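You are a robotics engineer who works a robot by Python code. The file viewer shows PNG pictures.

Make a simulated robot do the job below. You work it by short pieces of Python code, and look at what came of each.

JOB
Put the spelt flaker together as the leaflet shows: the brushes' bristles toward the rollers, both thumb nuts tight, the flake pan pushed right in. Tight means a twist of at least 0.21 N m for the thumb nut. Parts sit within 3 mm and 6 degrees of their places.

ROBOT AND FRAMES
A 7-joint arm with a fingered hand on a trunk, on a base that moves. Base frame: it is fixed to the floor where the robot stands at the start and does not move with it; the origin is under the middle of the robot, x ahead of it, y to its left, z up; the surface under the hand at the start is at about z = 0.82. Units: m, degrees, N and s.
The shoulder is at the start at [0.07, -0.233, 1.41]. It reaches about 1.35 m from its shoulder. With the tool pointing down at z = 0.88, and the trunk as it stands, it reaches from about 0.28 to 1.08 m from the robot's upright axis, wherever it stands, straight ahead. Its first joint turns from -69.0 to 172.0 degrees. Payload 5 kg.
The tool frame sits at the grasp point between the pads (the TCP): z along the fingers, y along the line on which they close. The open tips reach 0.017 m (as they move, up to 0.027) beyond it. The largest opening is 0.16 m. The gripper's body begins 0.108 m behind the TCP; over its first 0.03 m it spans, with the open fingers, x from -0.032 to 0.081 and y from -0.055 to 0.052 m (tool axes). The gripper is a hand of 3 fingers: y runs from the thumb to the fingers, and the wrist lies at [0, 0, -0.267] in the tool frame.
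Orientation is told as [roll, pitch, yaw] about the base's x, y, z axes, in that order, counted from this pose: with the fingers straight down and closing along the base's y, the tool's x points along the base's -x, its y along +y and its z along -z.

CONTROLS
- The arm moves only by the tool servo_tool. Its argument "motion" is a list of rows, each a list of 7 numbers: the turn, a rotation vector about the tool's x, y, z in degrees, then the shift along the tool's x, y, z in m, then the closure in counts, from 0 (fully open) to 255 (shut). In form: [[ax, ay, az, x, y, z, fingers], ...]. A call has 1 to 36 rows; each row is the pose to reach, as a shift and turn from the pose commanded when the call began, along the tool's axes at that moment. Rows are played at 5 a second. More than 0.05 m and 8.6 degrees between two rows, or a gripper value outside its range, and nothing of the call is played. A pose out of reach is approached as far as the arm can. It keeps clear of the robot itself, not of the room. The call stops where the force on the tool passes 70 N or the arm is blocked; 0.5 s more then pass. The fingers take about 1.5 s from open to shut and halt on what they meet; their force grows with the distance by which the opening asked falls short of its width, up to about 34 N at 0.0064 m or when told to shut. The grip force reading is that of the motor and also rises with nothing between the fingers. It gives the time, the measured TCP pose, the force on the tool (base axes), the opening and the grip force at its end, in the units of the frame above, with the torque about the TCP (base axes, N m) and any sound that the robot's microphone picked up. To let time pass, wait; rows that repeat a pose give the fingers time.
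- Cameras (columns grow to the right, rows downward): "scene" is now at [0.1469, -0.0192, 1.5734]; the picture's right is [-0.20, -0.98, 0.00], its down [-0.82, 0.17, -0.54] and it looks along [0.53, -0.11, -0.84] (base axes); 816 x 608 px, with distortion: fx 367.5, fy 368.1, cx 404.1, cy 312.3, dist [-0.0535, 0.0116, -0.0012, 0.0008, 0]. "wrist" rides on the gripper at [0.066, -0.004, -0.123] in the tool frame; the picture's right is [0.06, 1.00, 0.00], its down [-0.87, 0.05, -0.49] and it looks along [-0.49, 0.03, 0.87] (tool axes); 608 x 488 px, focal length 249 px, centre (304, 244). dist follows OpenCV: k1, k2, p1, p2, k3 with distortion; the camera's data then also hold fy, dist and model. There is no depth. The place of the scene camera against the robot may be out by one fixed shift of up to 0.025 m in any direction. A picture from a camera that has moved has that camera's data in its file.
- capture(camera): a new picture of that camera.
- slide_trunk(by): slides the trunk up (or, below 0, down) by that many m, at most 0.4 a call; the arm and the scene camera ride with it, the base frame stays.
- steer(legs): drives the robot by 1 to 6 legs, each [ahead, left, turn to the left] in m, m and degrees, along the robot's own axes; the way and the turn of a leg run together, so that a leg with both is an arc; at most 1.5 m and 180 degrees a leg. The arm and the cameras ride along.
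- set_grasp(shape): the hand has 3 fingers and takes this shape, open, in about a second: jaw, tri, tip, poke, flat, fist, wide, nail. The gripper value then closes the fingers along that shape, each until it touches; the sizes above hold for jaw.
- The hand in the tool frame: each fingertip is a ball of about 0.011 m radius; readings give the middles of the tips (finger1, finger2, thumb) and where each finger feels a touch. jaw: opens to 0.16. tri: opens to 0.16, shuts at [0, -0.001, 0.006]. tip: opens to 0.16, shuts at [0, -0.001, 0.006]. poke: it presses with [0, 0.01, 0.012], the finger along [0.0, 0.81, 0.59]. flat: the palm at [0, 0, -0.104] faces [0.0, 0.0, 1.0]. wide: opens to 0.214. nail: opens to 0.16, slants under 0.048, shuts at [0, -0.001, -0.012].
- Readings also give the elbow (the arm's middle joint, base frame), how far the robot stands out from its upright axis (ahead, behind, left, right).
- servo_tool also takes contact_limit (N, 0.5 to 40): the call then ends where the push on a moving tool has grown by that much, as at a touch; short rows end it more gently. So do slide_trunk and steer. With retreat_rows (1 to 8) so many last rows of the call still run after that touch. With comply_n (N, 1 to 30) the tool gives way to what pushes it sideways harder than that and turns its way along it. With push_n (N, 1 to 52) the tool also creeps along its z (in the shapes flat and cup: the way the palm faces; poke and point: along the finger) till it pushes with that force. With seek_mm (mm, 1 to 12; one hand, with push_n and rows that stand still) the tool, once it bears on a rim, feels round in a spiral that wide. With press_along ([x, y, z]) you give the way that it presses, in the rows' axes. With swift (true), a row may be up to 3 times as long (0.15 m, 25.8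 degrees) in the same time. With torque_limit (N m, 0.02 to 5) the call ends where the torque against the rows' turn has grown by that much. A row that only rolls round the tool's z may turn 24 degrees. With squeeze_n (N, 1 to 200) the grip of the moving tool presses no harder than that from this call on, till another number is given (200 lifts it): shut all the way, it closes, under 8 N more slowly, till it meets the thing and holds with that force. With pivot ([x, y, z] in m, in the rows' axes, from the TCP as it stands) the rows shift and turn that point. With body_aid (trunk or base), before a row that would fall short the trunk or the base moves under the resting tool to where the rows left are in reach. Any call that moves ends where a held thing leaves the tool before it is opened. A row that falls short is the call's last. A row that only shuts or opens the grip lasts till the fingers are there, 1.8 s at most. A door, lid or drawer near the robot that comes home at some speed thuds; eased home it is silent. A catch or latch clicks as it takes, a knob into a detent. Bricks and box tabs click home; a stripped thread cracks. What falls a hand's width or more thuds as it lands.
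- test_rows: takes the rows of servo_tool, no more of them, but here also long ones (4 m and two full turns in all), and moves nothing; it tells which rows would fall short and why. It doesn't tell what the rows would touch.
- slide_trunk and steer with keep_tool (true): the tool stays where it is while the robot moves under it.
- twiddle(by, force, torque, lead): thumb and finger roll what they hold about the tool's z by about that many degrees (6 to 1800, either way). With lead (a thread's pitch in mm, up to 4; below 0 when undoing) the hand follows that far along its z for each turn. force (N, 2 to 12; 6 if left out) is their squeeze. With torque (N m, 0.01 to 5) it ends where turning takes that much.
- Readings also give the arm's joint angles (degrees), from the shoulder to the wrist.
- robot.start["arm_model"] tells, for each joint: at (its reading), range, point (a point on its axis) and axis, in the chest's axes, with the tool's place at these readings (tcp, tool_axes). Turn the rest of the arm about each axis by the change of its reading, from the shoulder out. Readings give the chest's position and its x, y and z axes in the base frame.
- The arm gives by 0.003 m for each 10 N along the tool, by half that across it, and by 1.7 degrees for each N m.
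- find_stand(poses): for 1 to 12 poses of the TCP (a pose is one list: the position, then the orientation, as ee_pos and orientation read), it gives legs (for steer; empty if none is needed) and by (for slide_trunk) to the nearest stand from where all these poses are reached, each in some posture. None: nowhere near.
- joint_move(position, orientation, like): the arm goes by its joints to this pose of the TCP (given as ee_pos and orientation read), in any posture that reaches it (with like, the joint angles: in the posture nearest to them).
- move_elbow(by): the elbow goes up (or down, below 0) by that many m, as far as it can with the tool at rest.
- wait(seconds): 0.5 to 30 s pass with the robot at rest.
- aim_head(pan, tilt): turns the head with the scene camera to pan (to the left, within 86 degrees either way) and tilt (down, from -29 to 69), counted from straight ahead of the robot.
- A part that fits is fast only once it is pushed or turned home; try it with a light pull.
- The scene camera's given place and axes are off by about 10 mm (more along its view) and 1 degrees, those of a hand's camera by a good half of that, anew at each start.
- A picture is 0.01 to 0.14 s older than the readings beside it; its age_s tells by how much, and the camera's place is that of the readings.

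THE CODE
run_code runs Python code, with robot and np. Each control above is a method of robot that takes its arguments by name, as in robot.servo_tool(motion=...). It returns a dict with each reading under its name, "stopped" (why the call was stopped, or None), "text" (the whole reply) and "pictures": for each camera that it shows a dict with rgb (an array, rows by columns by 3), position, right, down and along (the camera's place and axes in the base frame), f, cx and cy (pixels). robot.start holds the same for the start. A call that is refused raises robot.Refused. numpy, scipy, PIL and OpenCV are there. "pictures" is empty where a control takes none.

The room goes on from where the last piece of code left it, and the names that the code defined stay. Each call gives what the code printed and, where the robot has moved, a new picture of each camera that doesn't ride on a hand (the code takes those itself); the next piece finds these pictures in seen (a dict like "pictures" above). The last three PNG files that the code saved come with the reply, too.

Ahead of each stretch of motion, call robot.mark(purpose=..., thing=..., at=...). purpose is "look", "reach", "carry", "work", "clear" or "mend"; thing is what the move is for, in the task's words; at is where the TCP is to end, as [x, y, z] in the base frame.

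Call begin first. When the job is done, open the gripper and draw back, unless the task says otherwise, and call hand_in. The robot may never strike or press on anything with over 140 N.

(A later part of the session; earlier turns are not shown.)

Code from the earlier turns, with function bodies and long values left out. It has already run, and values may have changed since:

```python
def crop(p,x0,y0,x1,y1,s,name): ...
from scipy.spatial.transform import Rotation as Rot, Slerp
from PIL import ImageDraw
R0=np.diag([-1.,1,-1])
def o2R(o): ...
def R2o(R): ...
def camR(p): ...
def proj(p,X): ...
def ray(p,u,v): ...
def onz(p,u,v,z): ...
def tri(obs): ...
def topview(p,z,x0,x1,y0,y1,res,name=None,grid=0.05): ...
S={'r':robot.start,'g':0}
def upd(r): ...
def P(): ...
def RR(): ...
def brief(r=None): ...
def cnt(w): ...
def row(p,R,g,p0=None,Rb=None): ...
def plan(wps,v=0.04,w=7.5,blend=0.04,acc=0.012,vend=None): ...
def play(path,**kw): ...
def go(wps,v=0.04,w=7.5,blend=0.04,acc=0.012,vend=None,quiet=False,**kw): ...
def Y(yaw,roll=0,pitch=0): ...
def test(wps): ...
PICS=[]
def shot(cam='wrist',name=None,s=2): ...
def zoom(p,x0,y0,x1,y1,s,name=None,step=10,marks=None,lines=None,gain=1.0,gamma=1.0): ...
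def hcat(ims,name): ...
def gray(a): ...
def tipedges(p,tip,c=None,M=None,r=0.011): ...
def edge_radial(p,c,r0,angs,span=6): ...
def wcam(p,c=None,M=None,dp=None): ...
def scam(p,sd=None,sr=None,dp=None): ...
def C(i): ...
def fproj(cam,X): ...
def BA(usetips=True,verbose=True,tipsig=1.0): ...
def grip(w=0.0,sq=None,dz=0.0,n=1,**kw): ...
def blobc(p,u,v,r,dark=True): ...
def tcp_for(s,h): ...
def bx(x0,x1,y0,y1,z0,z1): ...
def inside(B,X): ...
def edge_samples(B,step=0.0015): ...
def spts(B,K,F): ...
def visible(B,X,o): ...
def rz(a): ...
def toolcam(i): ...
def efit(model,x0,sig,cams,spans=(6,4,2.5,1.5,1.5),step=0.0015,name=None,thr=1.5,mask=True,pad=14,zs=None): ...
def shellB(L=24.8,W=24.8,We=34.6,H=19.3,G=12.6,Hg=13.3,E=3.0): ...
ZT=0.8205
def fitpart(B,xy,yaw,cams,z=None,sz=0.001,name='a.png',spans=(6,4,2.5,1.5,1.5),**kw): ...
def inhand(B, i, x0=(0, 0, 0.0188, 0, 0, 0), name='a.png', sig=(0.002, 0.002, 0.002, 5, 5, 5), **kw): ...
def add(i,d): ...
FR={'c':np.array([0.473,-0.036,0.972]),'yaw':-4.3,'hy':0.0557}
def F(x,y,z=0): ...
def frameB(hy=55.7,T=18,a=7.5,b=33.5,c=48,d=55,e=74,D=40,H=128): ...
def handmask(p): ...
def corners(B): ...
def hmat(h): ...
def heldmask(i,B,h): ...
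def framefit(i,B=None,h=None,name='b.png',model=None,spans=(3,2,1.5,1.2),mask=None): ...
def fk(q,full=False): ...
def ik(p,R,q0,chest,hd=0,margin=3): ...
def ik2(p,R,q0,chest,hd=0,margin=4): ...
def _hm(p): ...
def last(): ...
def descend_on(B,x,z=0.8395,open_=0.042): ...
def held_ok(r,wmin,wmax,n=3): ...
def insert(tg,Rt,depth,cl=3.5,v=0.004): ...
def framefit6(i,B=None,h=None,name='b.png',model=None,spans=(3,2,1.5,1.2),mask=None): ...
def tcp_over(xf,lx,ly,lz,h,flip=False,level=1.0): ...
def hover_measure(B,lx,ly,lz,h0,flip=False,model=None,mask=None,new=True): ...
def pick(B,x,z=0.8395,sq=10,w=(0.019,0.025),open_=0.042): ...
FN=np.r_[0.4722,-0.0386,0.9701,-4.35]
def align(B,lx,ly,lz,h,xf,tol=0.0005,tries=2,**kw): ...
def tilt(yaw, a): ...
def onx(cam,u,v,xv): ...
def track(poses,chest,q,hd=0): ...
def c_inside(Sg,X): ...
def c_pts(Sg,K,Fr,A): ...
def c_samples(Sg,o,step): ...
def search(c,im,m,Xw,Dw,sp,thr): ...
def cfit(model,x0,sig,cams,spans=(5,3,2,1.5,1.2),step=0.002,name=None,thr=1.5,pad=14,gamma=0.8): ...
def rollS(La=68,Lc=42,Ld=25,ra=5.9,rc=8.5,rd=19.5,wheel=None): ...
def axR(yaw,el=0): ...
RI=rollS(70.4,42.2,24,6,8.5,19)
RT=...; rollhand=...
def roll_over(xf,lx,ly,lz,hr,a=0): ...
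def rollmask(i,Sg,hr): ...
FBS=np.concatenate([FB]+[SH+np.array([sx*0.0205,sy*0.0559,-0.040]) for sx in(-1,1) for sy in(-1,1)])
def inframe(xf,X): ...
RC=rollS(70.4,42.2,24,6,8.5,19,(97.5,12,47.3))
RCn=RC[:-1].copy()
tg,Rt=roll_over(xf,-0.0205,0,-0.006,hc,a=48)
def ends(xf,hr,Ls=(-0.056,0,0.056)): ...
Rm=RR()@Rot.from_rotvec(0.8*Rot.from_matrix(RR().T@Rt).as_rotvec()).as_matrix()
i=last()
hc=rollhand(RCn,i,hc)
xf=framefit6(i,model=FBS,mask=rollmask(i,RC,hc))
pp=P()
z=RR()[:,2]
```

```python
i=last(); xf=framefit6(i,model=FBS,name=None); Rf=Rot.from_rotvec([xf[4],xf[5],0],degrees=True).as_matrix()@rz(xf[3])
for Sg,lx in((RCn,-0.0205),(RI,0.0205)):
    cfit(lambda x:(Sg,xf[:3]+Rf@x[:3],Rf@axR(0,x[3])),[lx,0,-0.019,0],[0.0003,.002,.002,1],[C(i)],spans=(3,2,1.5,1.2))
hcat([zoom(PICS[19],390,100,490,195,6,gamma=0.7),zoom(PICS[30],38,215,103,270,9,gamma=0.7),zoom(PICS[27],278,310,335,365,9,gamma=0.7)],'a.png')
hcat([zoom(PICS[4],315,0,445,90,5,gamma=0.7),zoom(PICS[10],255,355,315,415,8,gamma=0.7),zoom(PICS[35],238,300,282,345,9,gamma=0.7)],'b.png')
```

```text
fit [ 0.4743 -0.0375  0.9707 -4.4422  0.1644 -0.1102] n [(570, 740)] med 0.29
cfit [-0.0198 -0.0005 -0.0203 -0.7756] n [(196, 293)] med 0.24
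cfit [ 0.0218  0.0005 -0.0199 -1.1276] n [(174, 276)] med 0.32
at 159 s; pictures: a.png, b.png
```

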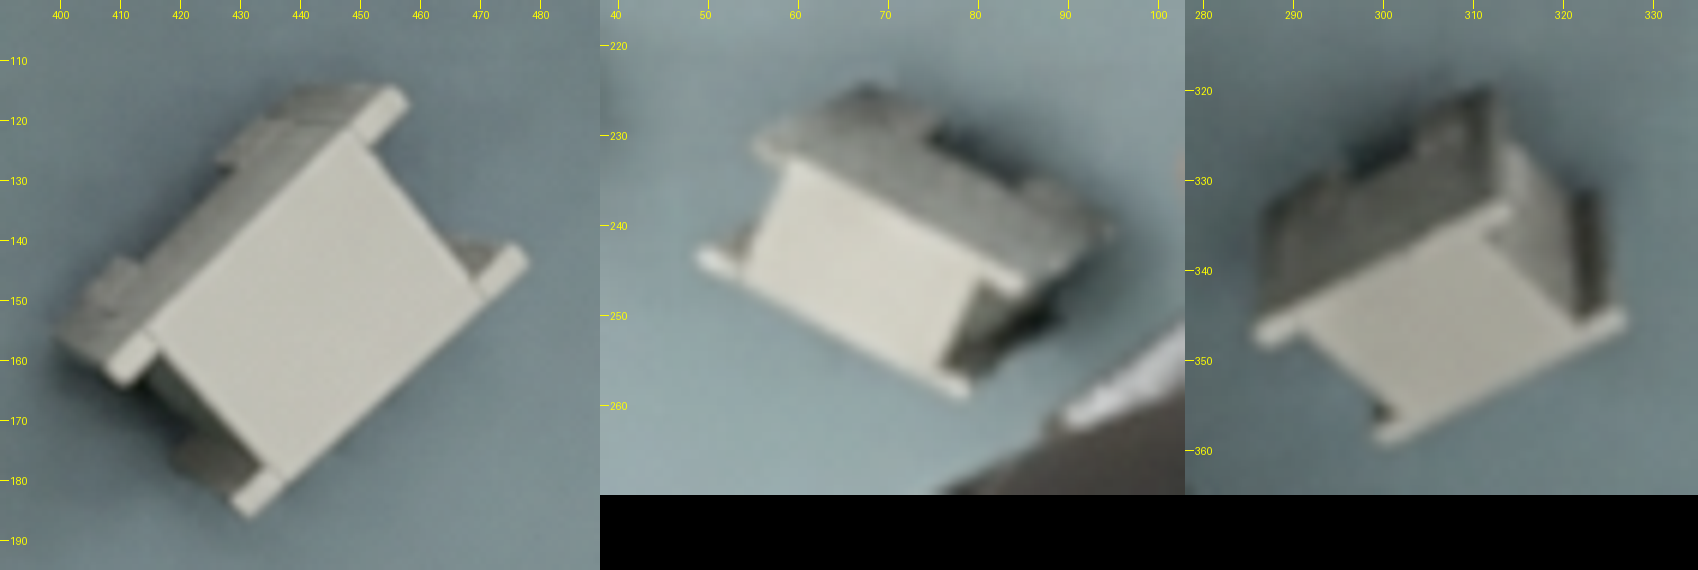

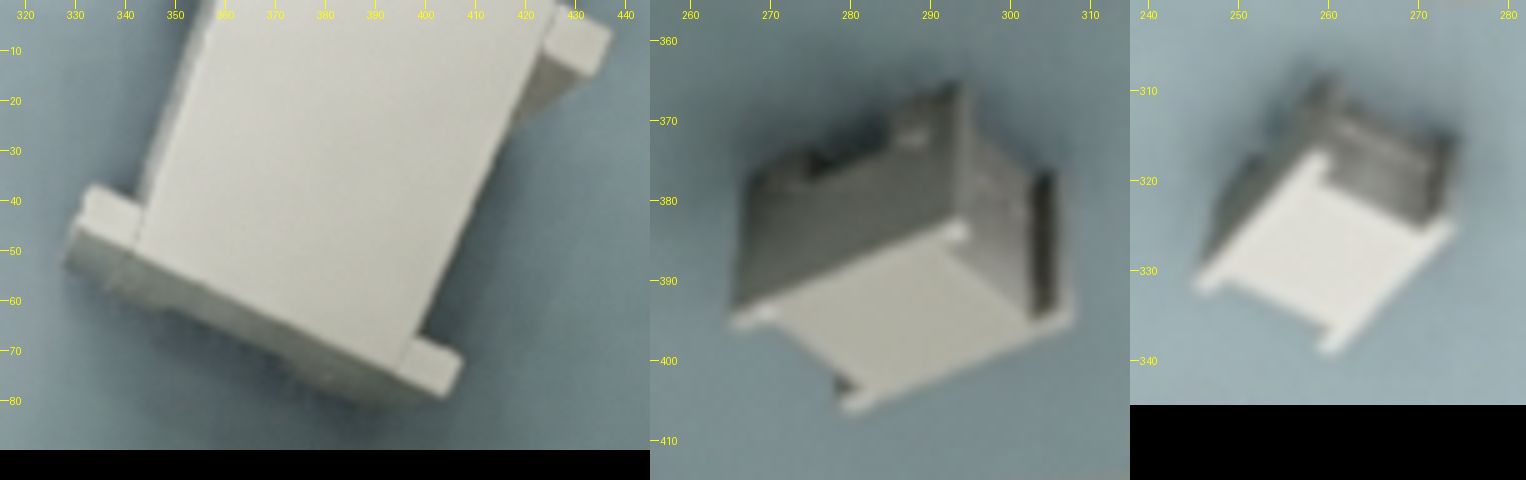

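```python
def capB(L=25,W=25,We=34.8,H=21,G=12.8,Hg=6.5,E=2.8):
    B=[bx(-W/2,W/2,-L/2,L/2,Hg,H)]
    for s in(-1,1):
        B.append(bx(s*G/2,s*W/2,-L/2,L/2,0,Hg))
        for q in(-1,1): B.append(bx(s*W/2,s*We/2,q*(L/2-E),q*L/2,0,H))
    return np.array(B)
def twopt(i,a,b,z):
    A=onz(C(i),*a,z);B_=onz(C(i),*b,z);return A,B_
zc=ZT+0.021
def quad(i,pts):
    Q=np.array([onz(C(i),u,v,zc) for u,v in pts]); d=(Q[1]-Q[0]+Q[2]-Q[3]); print(Q.mean(0),np.degrees(np.arctan2(d[1],d[0])).round(1),np.linalg.norm(Q-np.roll(Q,-1,0),axis=1)); return Q.mean(0),np.degrees(np.arctan2(d[1],d[0]))
k2=quad(19,[(407.5,160),(455.3,113.8),(478.3,143.6),(431.5,186.3)])
k3=quad(30,[(56.3,229.6),(85.8,246.2),(78.3,259.6),(48.3,244.2)])
k4=quad(27,[(285.2,346.6),(313.2,332.2),(327.3,345.8),(300,359.6)])
k1=quad(10,[(264.8,395),(293.4,382.6),(308.2,395.2),(280,406.6)])
x=efit(lambda x:(capB(25,25,34.8,x[4],12.8,x[5],2.8),x[:3],rz(x[3])),[k1[0][0],k1[0][1],ZT,k1[1],21,6.5],[.003,.003,0,3,2,1],[C(4),C(10),C(2)],name='a.png',spans=(4,3,2,1.5,1.2))
x=efit(lambda x:(capB(25,25,34.8,x[4],12.8,x[5],2.8),x[:3],rz(x[3])),[k3[0][0],k3[0][1],ZT,k3[1],21,6.5],[.003,.003,0,3,2,1],[C(30),C(35),C(34)],name='b.png',spans=(4,3,2,1.5,1.2))
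```

```text
[0.8009 0.3719 0.8415] 159.1 [0.034  0.0247 0.0342 0.0255]
[ 0.5407 -0.2657  0.8415] 48.3 [0.0341 0.0264 0.035  0.0276]
[1.0119 0.1266 0.8415] -180.0 [0.035  0.0249 0.0353 0.0256]
[0.4828 0.4636 0.8415] -157.6 [0.0342 0.0252 0.0343 0.025 ]
fit [   0.4827    0.4637    0.8205 -155.9765   20.793     7.7965] n [(52, 134), (169, 232), (165, 237)] med 0.29
fit [ 0.5408 -0.2664  0.8205 48.2255 20.5395  7.6382] n [(189, 229), (172, 231), (211, 235)] med 0.3
at 159 s; pictures: a.png, b.png
```

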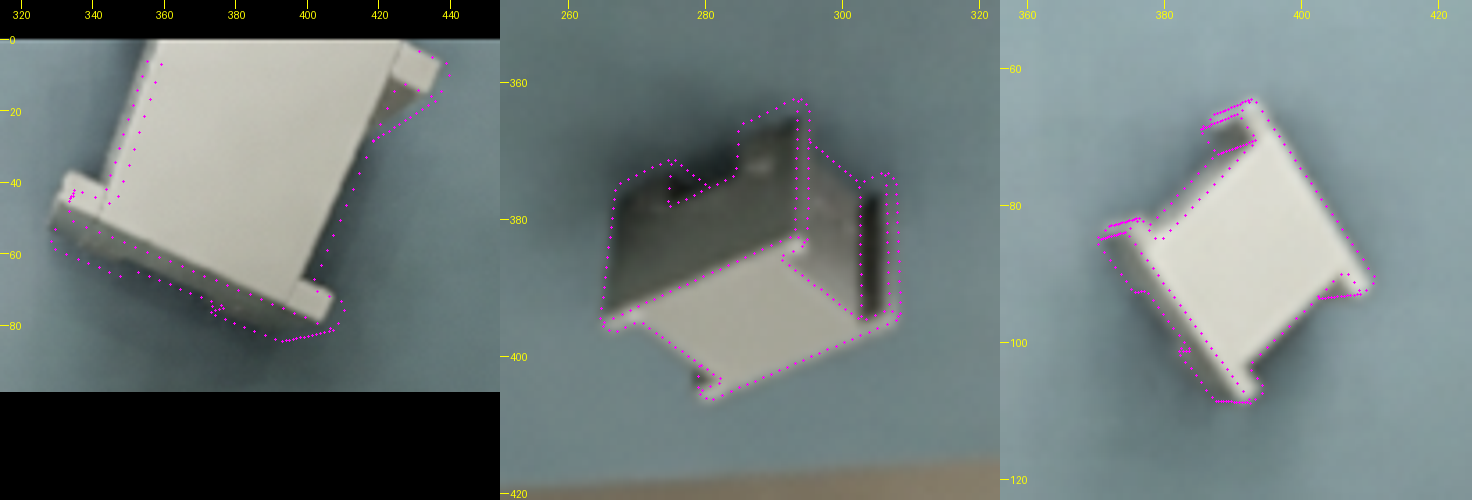

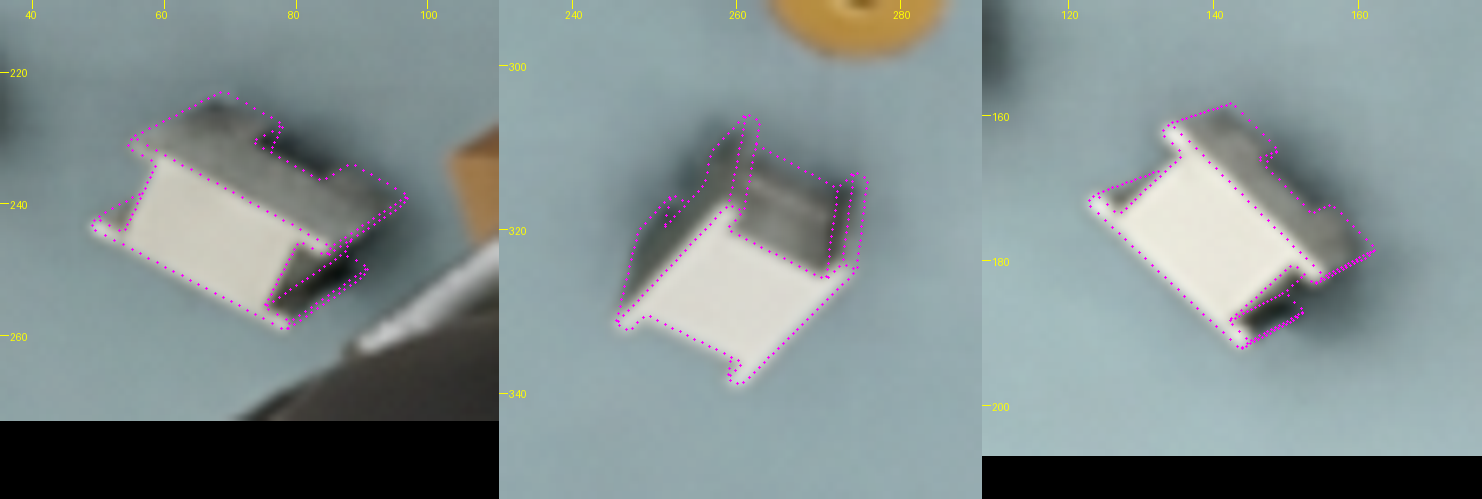

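```python
CB=capB(25,25,34.8,20.6,12.8,7,2.8)
LEAN=-5.0
def YL(yaw,roll=LEAN): return o2R([roll,0,yaw])
robot.mark(purpose="reach",thing="bearing cap",at=[0.541,-0.266,0.84])
pp=P()
wps=[(pp+[-0.01,0,0.06],tilt(80,35),None),([0.50,-0.22,1.06],YL(55),cnt(0.042)),([0.541,-0.266,0.98],YL(48.2),None),([0.541,-0.266,0.885],YL(48.2),None)]
t=robot.test_rows(motion=[row(w[0],w[1],255) for w in wps]); print(t['text'])
if t['text'].startswith('every'):
    go(wps,v=0.04,w=7.5,acc=0.01,vend=0.007,blend=0.05)
    shot('wrist','b.png')
    x=fitpart(CB,[0.5408,-0.2664],48.2,[C(last())],sz=0,spans=(8,5,3,1.5,1.5))
```

```text
every row is in reach
fingertips at the last pose, as now bent (base frame): [[0.502, -0.252, 0.877], [0.522, -0.23, 0.877], [0.567, -0.291, 0.885]]
{'time_s': 164.2, 'ee_pos': [0.5397, -0.264, 0.8865], 'orientation': [-5.0, 0.1, 48.5], 'ft_force': [-0.5, -0.8, 0.1], 'moment': [-0.01, 0.01, 0.0], 'opening': 0.042, 'grip_force': 0.0, 'stopped': None}
    fingertips: [[0.0152, 0.0315, 0.006], [-0.0144, 0.032, 0.0073], [0.0007, -0.033, 0.0055]]
    joint angles: [70.7, 60.3, -96.7, 86.1, -63.8, -12.9, -24.2]
    joints allow a turn about the tool's z of: [200.0, -150.0]
pic 51
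fit [ 0.5414 -0.2653  0.8205 48.6934] n [(220, 236)] med 0.25
at 164 s; pictures: scene, b.png, a.png
```

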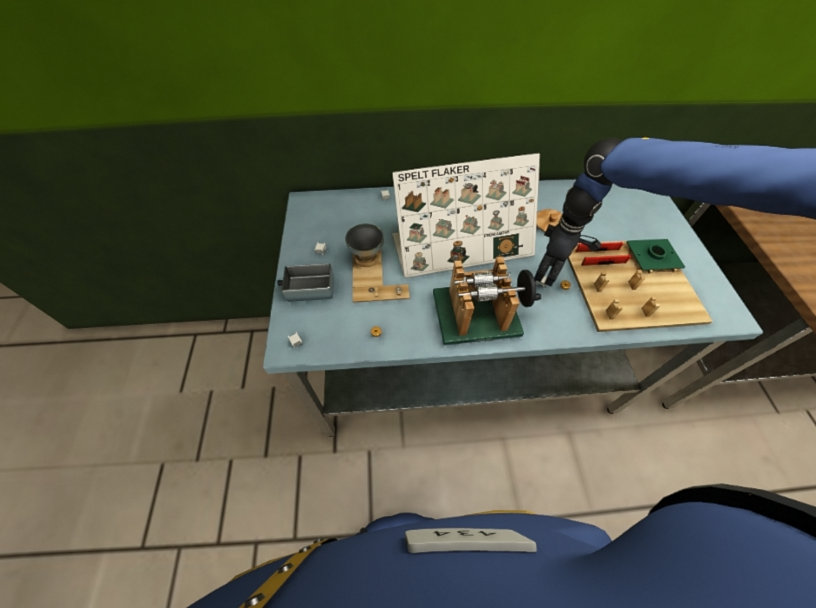

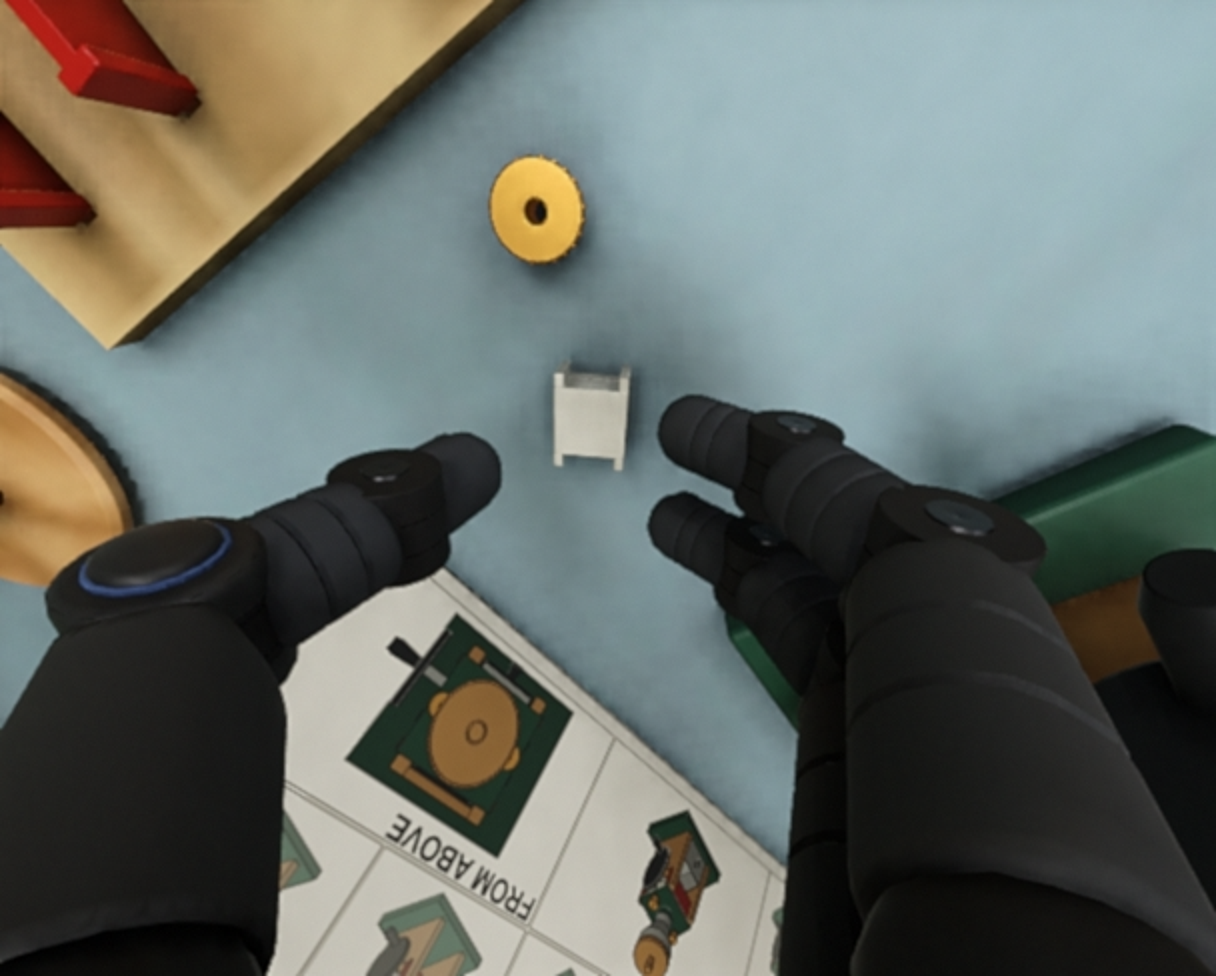

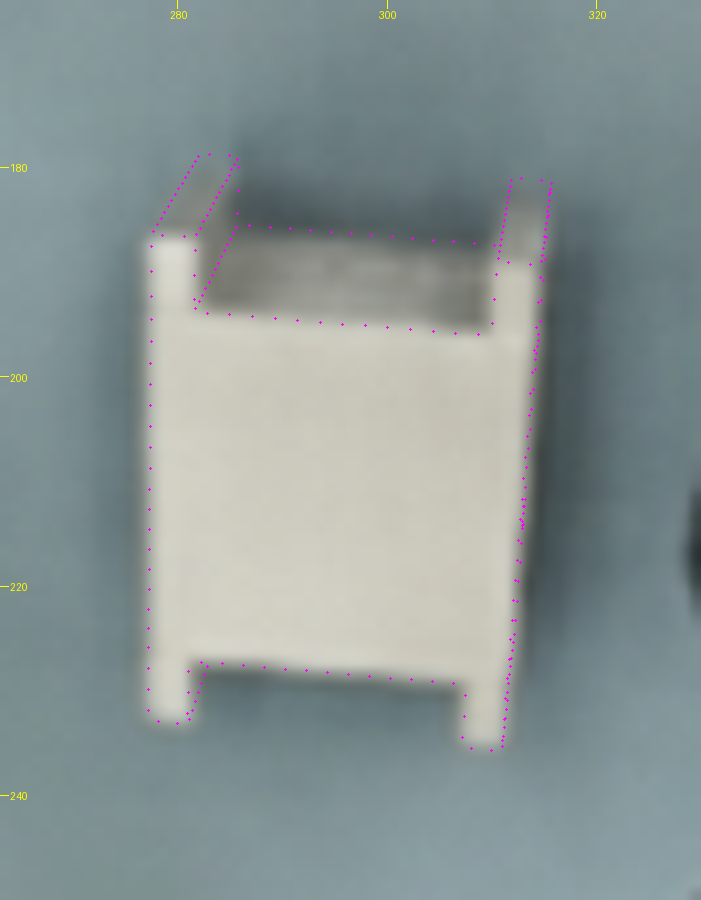

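```python
MID=np.array([0,-0.0008,0.0055])
def pickcap(x,lean=LEAN,hg=0.0153,sq=7):
    def tgt(x):
        Rg=YL(x[3],lean); return np.array([x[0],x[1],ZT+hg])-Rg@MID,Rg
    tg,Rg=tgt(x)
    go([(tg+[0,0,0.02],Rg,cnt(0.037)),(tg,Rg,None)],v=0.012,acc=0.005,vend=0.003,blend=0.015,quiet=True)
    for k in range(2):
        shot('wrist'); x=fitpart(CB,x[:2],x[3],[C(last())],sz=0,spans=(4,2.5,1.5,1.5))
        tg,Rg=tgt(x); e=rz(x[3]).T@(tg-P()); print('remaining mm',e*1000,'dyaw',round(x[3]-S['r']['orientation'][2],1),S['r']['ft_force'])
        if abs(e[0])<0.0012 and abs(e[1])<0.003 and abs(e[2])<0.0013: break
        if k==1: return None
        go([(tg,RR(),None)],v=0.003,acc=0.002,quiet=True)
    h0=np.r_[RR().T@(x[:3]-P()),Rot.from_matrix(RR().T@rz(x[3])@R0.T).as_rotvec(degrees=True)]
    r=grip(0,sq,n=2)
    if not held_ok(r,0.019,0.026): return None
    shot('wrist'); h=inhand(CB,last(),x0=h0,pad=30,spans=(4,2.5,1.5,1.5)); print('before closing',h0); return h
hcap=pickcap(x)
```

```text
pic 52
fit [ 0.541  -0.2661  0.8205 48.9493] n [(217, 234)] med 0.27
remaining mm [ 0.0659  0.2584 -1.3907] dyaw 0.4 [0.1, -0.7, 0.2]
pic 53
fit [ 0.541  -0.266   0.8205 48.9709] n [(213, 234)] med 0.27
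remaining mm [-0.424   0.2341 -1.0907] dyaw 0.5 [0.0, 0.2, 0.7]
{'time_s': 167.7, 'ee_pos': [0.5391, -0.2661, 0.8417], 'orientation': [-5.1, 0.0, 48.4], 'ft_force': [-1.3, -0.6, 0.4], 'moment': [0.04, 0.03, 0.0], 'opening': 0.0216, 'grip_force': 6.9, 'stopped': None}
    mean force: [-0.18, -0.04, 1.12]
    fingertips: [[0.0147, 0.02, 0.0069], [-0.0155, 0.0211, 0.0061], [0.0005, -0.0232, 0.0034]]
    touch: [[0.015, 0.0128, 0.0072], [-0.015, 0.0123, 0.007], [-0.0004, -0.012, 0.0038]]
    joint angles: [67.4, 58.3, -97.0, 82.3, -60.1, -13.0, -26.2]
    joints allow a turn about the tool's z of: [210.0, -160.0]
pic 54
fit [-0.001  -0.0001  0.0212 -4.1792 -2.1637 -2.1733] n [(136, 147)] med 0.29
before closing [ 0.0004  0.0009  0.0218 -4.9996 -0.1205 -0.4662]
at 168 s; pictures: scene, a.png
```

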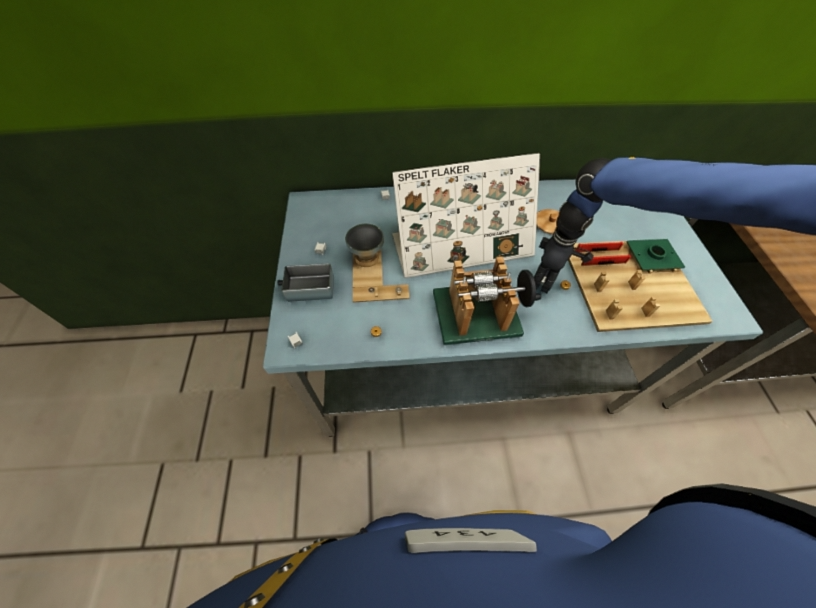

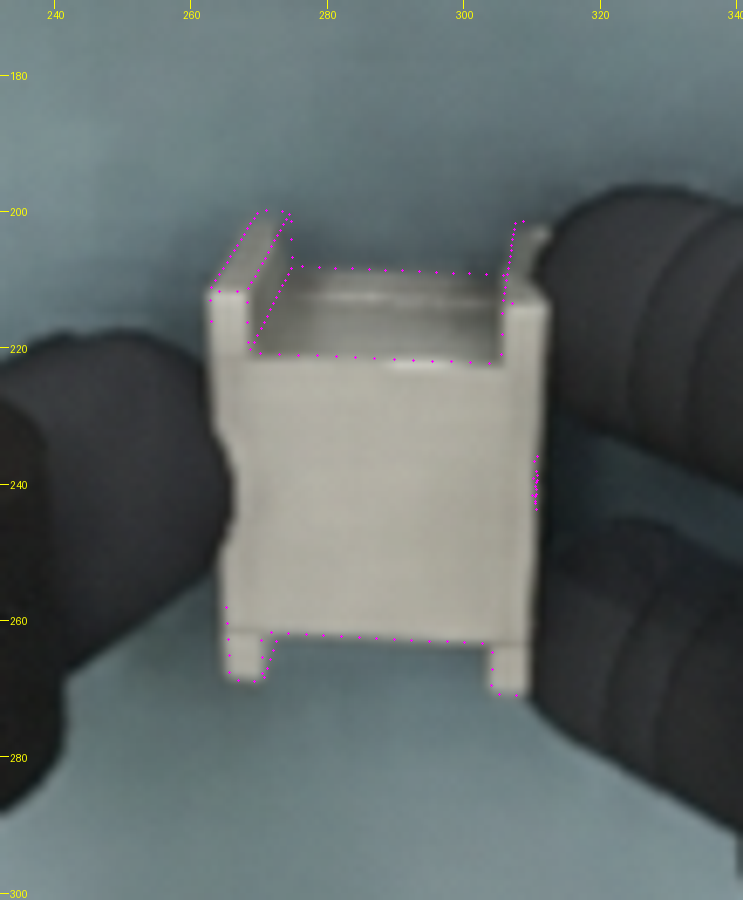

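```python
def capB(L=25,W=25,We=34.8,H=21,G=12.8,Hg=6.5,E=2.8,e0=0.0):
    B=[bx(-W/2,W/2,-L/2,L/2,Hg,H)]
    for s in(-1,1):
        B.append(bx(s*G/2,s*W/2,-L/2,L/2,0,Hg))
        for q in(-1,1): B.append(bx(s*W/2,s*We/2,q*(L/2-E),q*L/2,e0,H))
    return np.array(B)
xx=efit(lambda x:(capB(x[4],x[5],x[6],x[7],12.8,7,x[8],x[9]),x[:3],rz(x[3])),[0.541,-0.266,ZT,49,25,25,34.8,20.6,2.8,1.0],[.001,.001,0.0005,1,.3,.3,.3,1,.2,1],[C(51),C(53)],name='a.png',spans=(2,1.5,1.2),thr=1.0)
hcat([zoom(PICS[53],255,190,320,240,12,gamma=1.2,gain=1.4),zoom(PICS[20],390,110,510,230,5,gamma=1.0,gain=1.3)],'b.png')
```

```text
fit [ 0.5424 -0.265   0.8195 48.8399 26.0521 25.684  35.233  18.6932  3.1443
  0.5833] n [(198, 232), (216, 230)] med 0.2
at 168 s; pictures: a.png, b.png
```

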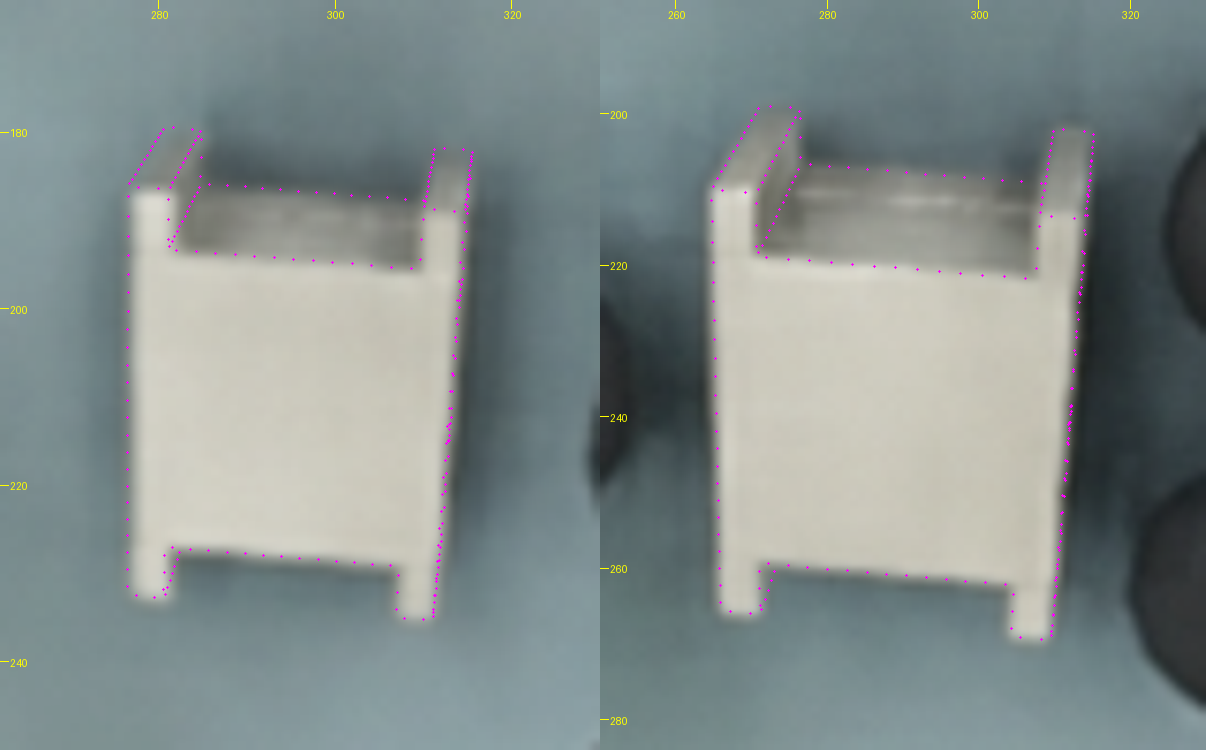

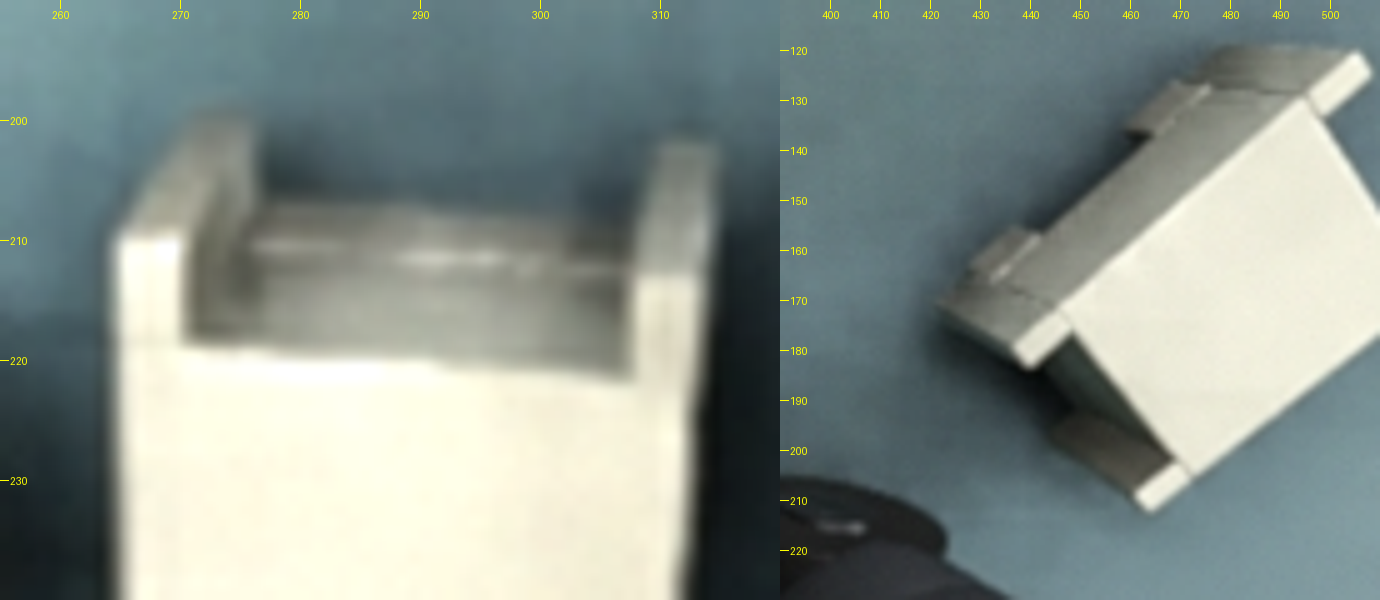

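```python
CB=capB(25.3,25.1,34.8,19.6,12.8,6.5,3.0)
robot.mark(purpose="carry",thing="bearing cap",at=[0.489,-0.096,0.98])
pp=P(); go([(pp+[0,0,0.005],None,None)],v=0.002,acc=0.002)
shot('wrist')
for i in (54,55): h=inhand(CB,i,x0=[0.0004,0,0.021,-5,0,-1.5],sig=(.002,.002,.001,3,1,3),pad=30,spans=(3,2,1.5,1.2))
```

```text
{'time_s': 168.6, 'ee_pos': [0.5386, -0.2663, 0.8457], 'orientation': [-5.2, 0.0, 48.4], 'ft_force': [0.3, 0.4, -0.8], 'moment': [0.01, -0.01, -0.01], 'opening': 0.0215, 'grip_force': 7.0, 'stopped': None}
    fingertips: [[0.0147, 0.02, 0.0069], [-0.0155, 0.0211, 0.0061], [0.0005, -0.0232, 0.0034]]
    touch: [[0.0148, 0.0116, 0.007], [-0.0152, 0.0134, 0.0074], [0.0, -0.0124, 0.0042]]
    joint angles: [67.7, 58.6, -96.9, 82.9, -60.5, -13.2, -26.0]
    joints allow a turn about the tool's z of: [210.0, -160.0]
pic 55
fit [-0.0009 -0.0003  0.0204 -3.7717 -1.4812 -1.9246] n [(122, 141)] med 0.2
fit [-0.0009 -0.0003  0.0206 -3.678  -1.465  -1.95  ] n [(125, 143)] med 0.18
at 169 s; pictures: scene, a.png
```

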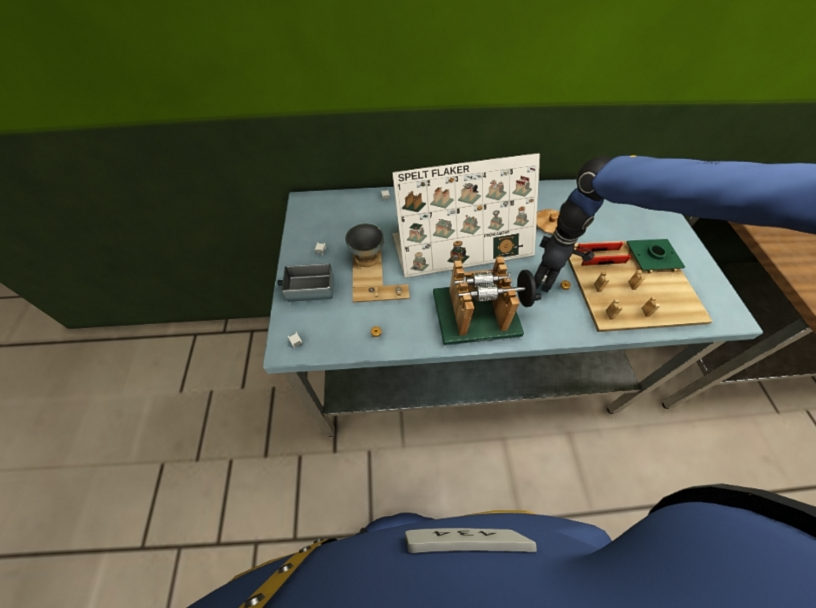

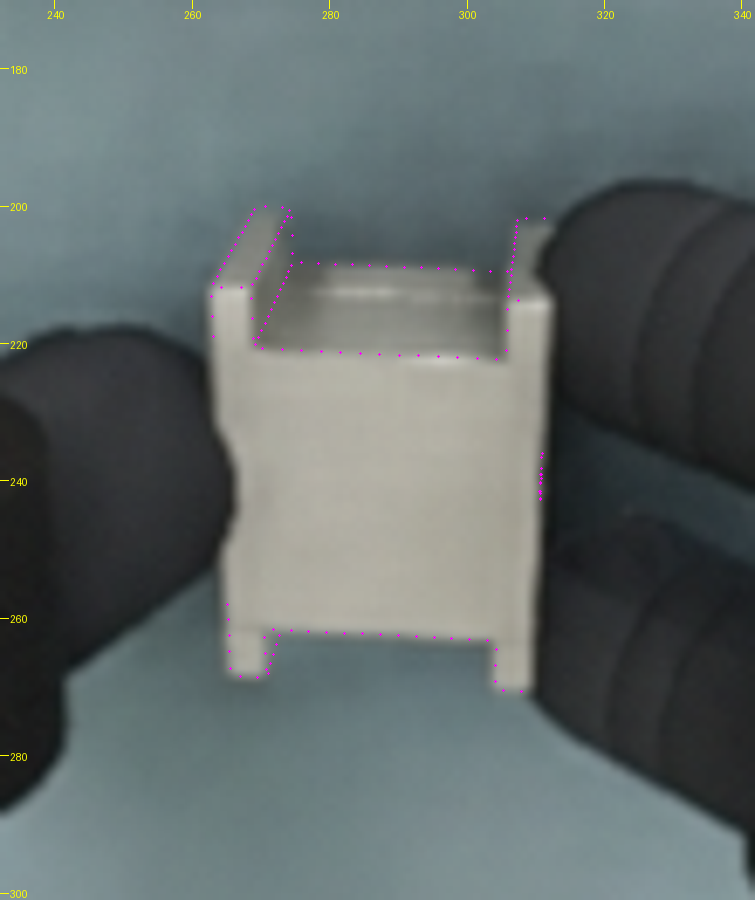

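```python
def tcp_over(xf,lx,ly,lz,h,flip=False,level=1.0):
    Rf=rz(xf[3]) if len(xf)==4 else Rot.from_rotvec([xf[4],xf[5],0],degrees=True).as_matrix()@rz(xf[3])
    hv=np.array(h[3:6],float); hv[1]=np.sign(hv[1])*max(abs(hv[1])-1.0,0)
    Rt=Y(xf[3]+(180 if flip is True else (flip or 0)))@Rot.from_rotvec(hv,degrees=True).as_matrix().T
    return xf[:3]+Rf@np.array([lx,ly,lz])-Rt@h[:3],Rt
inhand.__defaults__=((0,0,0.0188,0,0,0),'a.png',(.002,.002,.001,2,1,3))
hcap=h
tg,Rt=tcp_over(FN,-0.0199,-FR['hy'],0.008,hcap)
pp=P()
wps=[([pp[0],pp[1],0.96],None,None),([0.52,-0.22,1.06],YL(25),None),([tg[0],tg[1]-0.005,1.06],Rt,None),([tg[0],tg[1],1.03],Rt,None),(tg,Rt,None)]
go(wps,v=0.036,w=7,acc=0.007,vend=0.004,blend=0.05)
hcap,xf,tg,Rt=hover_measure(CB,-0.0199,-FR['hy'],0.003,hcap,model=FBS)
crop(PICS[-1],0,0,608,488,2,'c.png')
```

```text
{'time_s': 172.9, 'ee_pos': [0.4488, -0.0899, 0.9995], 'orientation': [-3.7, 0.5, -6.2], 'ft_force': [0.3, 0.2, 0.0], 'moment': [-0.02, 0.01, 0.0], 'opening': 0.0216, 'grip_force': 7.2, 'stopped': None}
    fingertips: [[0.0147, 0.02, 0.0069], [-0.0155, 0.0211, 0.0061], [0.0005, -0.0232, 0.0034]]
    touch: [[0.0145, 0.0122, 0.0071], [-0.0152, 0.0126, 0.0072], [-0.0004, -0.0131, 0.0035]]
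    joint angles: [93.0, 54.6, -117.7, 110.9, -69.2, -8.8, 61.0]
    joints allow a turn about the tool's z of: [110.0, -230.0]
pic 56
fit [-0.0008 -0.0008  0.0216 -2.3726  2.2851 -1.3737] n [(144, 150)] med 0.24
fit [ 0.4728 -0.038   0.9716 -4.2782  0.072  -0.1277] n [(444, 580)] med 0.27
offset [-1.1293 -0.5733 -3.4712] ori [-2.3573 -1.313  -5.6251] [-3.7, 0.5, -6.2]
at 173 s; pictures: scene, a.png, b.png, c.png
```

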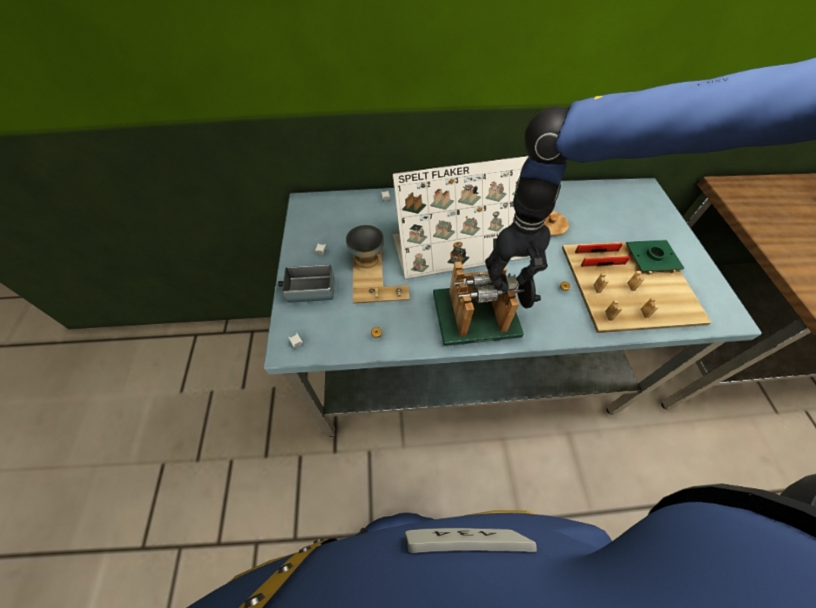

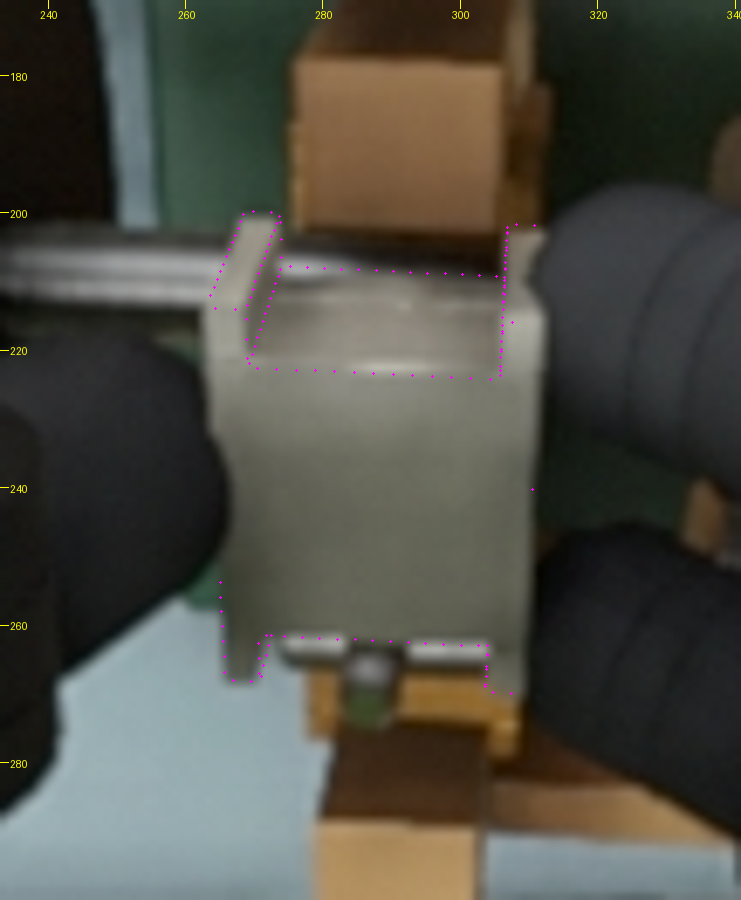

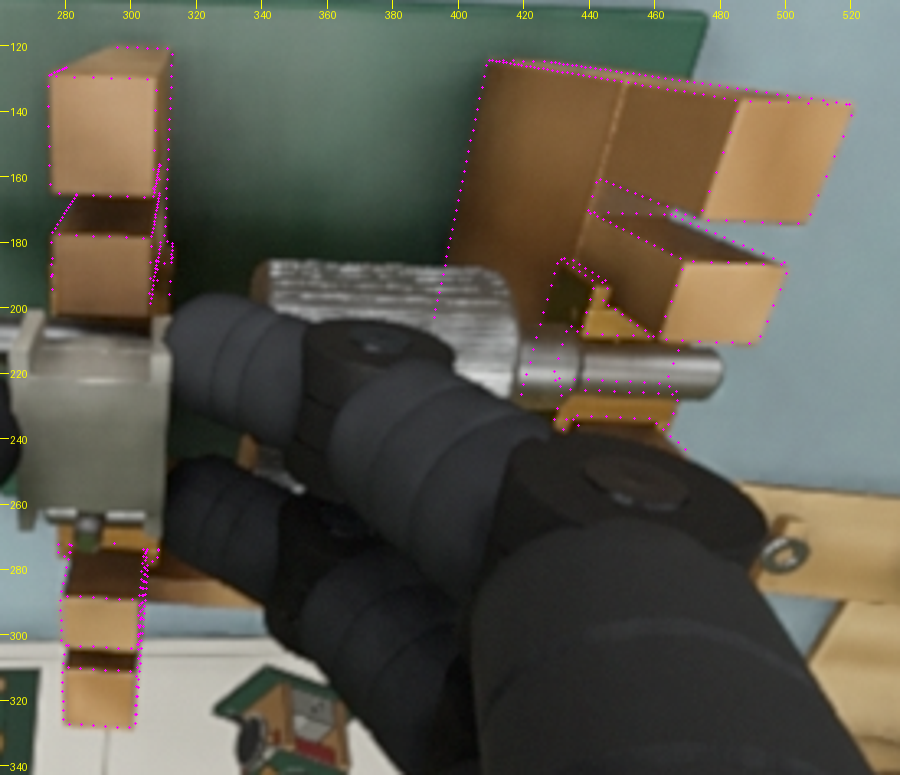

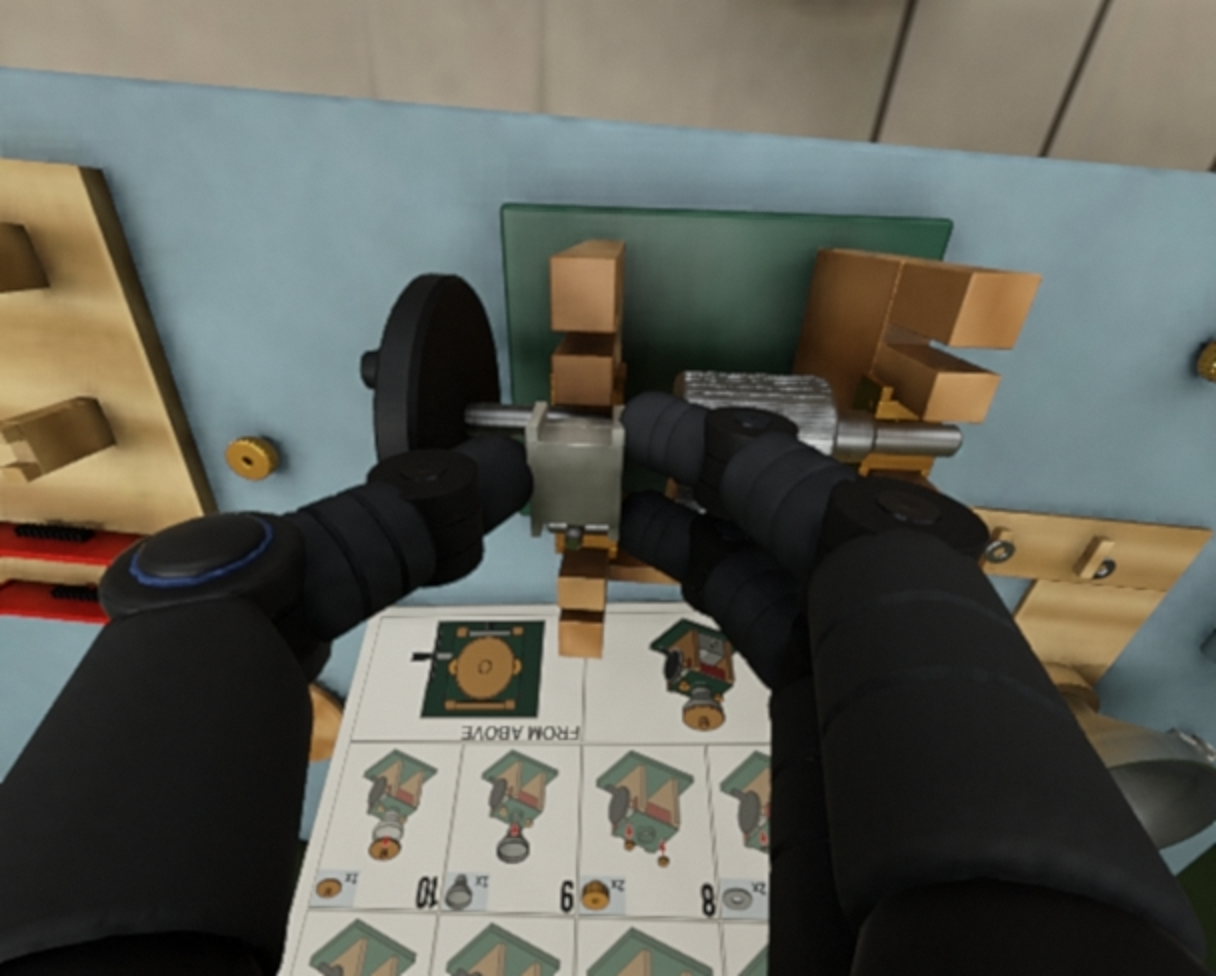

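```python
hcap=np.array([-0.0006,-0.0002,0.0208,-4.2,-0.7,-1.9])
def frame_only(B,h,lx,ly,lz,model,new=True):
    if new: shot('wrist')
    i=last(); xf=framefit6(i,B,h,model=model,name=None)
    tg,Rt=tcp_over(xf,lx,ly,lz,h); print('part at',inframe(xf,P()+RR()@h[:3]),'offset',(tg-P())*1000,'ori',R2o(Rt),S['r']['orientation'])
    tc=toolcam(i); K,Fq,D=edge_samples(B); X=spts(B,K,Fq); R=hmat(h); v=visible(B,X,R.T@(tc['position']-h[:3]))
    im=zoom(PICS[i],245,165,335,295,7,gamma=0.75); d=ImageDraw.Draw(im)
    for u,w in (proj(tc,X[v]@R.T+h[:3])-[245,165])*7: d.ellipse([u-1,w-1,u+1,w+1],fill=(255,0,255))
    im.save('a.png'); return xf,tg,Rt
xf,tg,Rt=frame_only(CB,hcap,-0.0199,-FR['hy'],0.0025,FBS,new=False)
go([(tg,Rt,None)],v=0.003,w=1.5,acc=0.0015,quiet=True)
xf,tg,Rt=frame_only(CB,hcap,-0.0199,-FR['hy'],0.0025,FBS)
```

```text
fit [ 0.4728 -0.038   0.9716 -4.2769  0.0716 -0.1279] n [(443, 579)] med 0.27
part at [-19.6567 -55.1198   7.2768] offset [-0.4764 -0.5522 -4.7978] ori [-4.1992 -0.0696 -6.1752] [-3.7, 0.5, -6.2]
pic 57
fit [ 0.4726 -0.0389  0.9703 -4.4298 -0.0288 -0.1655] n [(437, 574)] med 0.28
part at [-20.141  -56.2245   2.0483] offset [0.1999 0.2759 0.4536] ori [-4.1992 -0.0696 -6.3281] [-4.3, 0.1, -6.3]
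at 174 s; pictures: scene, a.png
```

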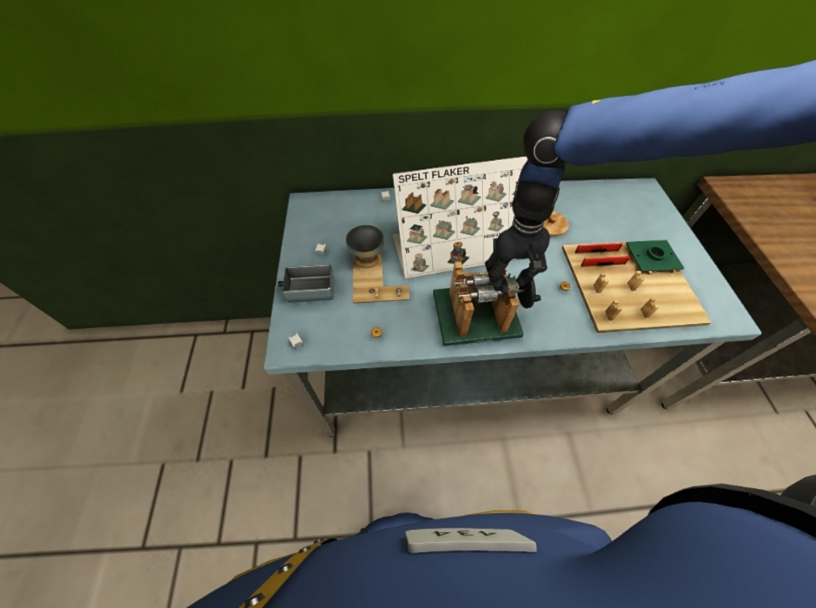

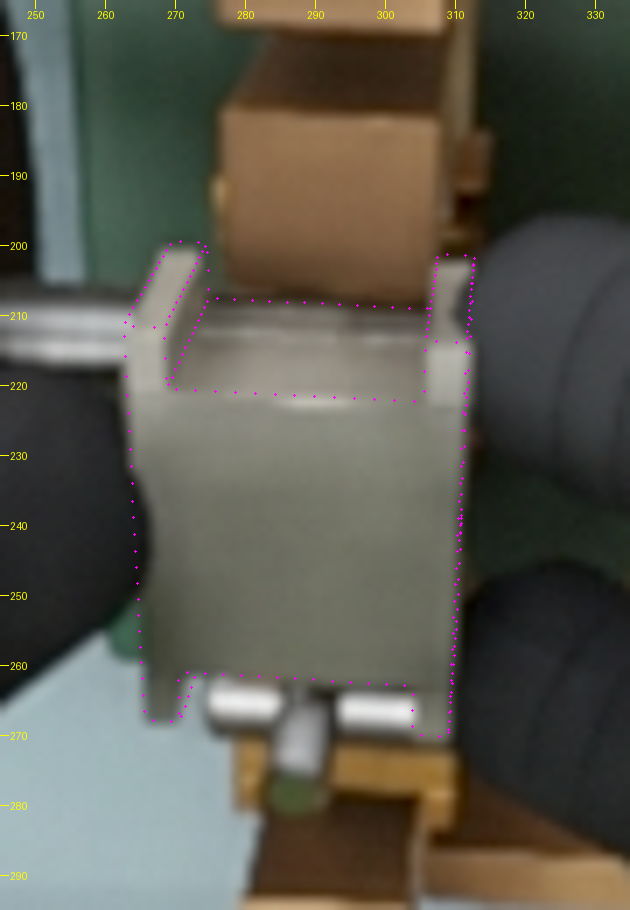

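```python
pp=P(); t=pp+[0.0002,0.00055,0]
r=go([(t-[0,0,0.0005],RR(),None),(t-[0,0,0.0115],RR(),None)],v=0.0015,acc=0.001,blend=0.001,contact_limit=2.2)
xf,tg,Rt=frame_only(CB,hcap,-0.0205,-FR['hy'],0.0,FBS)
```

```text
{'time_s': 175.8, 'ee_pos': [0.447, -0.0892, 0.9827], 'orientation': [-4.3, 0.1, -6.3], 'ft_force': [-0.1, 0.2, 1.5], 'moment': [-0.06, -0.02, -0.01], 'opening': 0.0221, 'grip_force': 6.6, 'stopped': None}
    fingertips: [[0.0151, 0.0203, 0.006], [-0.0155, 0.0211, 0.0061], [-0.0001, -0.0242, 0.0051]]
    touch: [[0.0154, 0.0121, 0.0059], [-0.0142, 0.0127, 0.0069], [0.0002, -0.0135, 0.0038]]
    joint angles: [91.5, 54.0, -118.0, 110.3, -68.3, -10.4, 60.9]
    joints allow a turn about the tool's z of: [110.0, -230.0]
pic 58
fit [ 0.4716 -0.0372  0.971  -4.4664  0.0355 -0.123 ] n [(437, 579)] med 0.24
part at [-19.9411 -55.5301  -8.9185] offset [-0.6681 -0.3598  8.9184] ori [-4.1992 -0.0696 -6.3647] [-4.3, 0.1, -6.3]
at 176 s; pictures: scene, a.png
```

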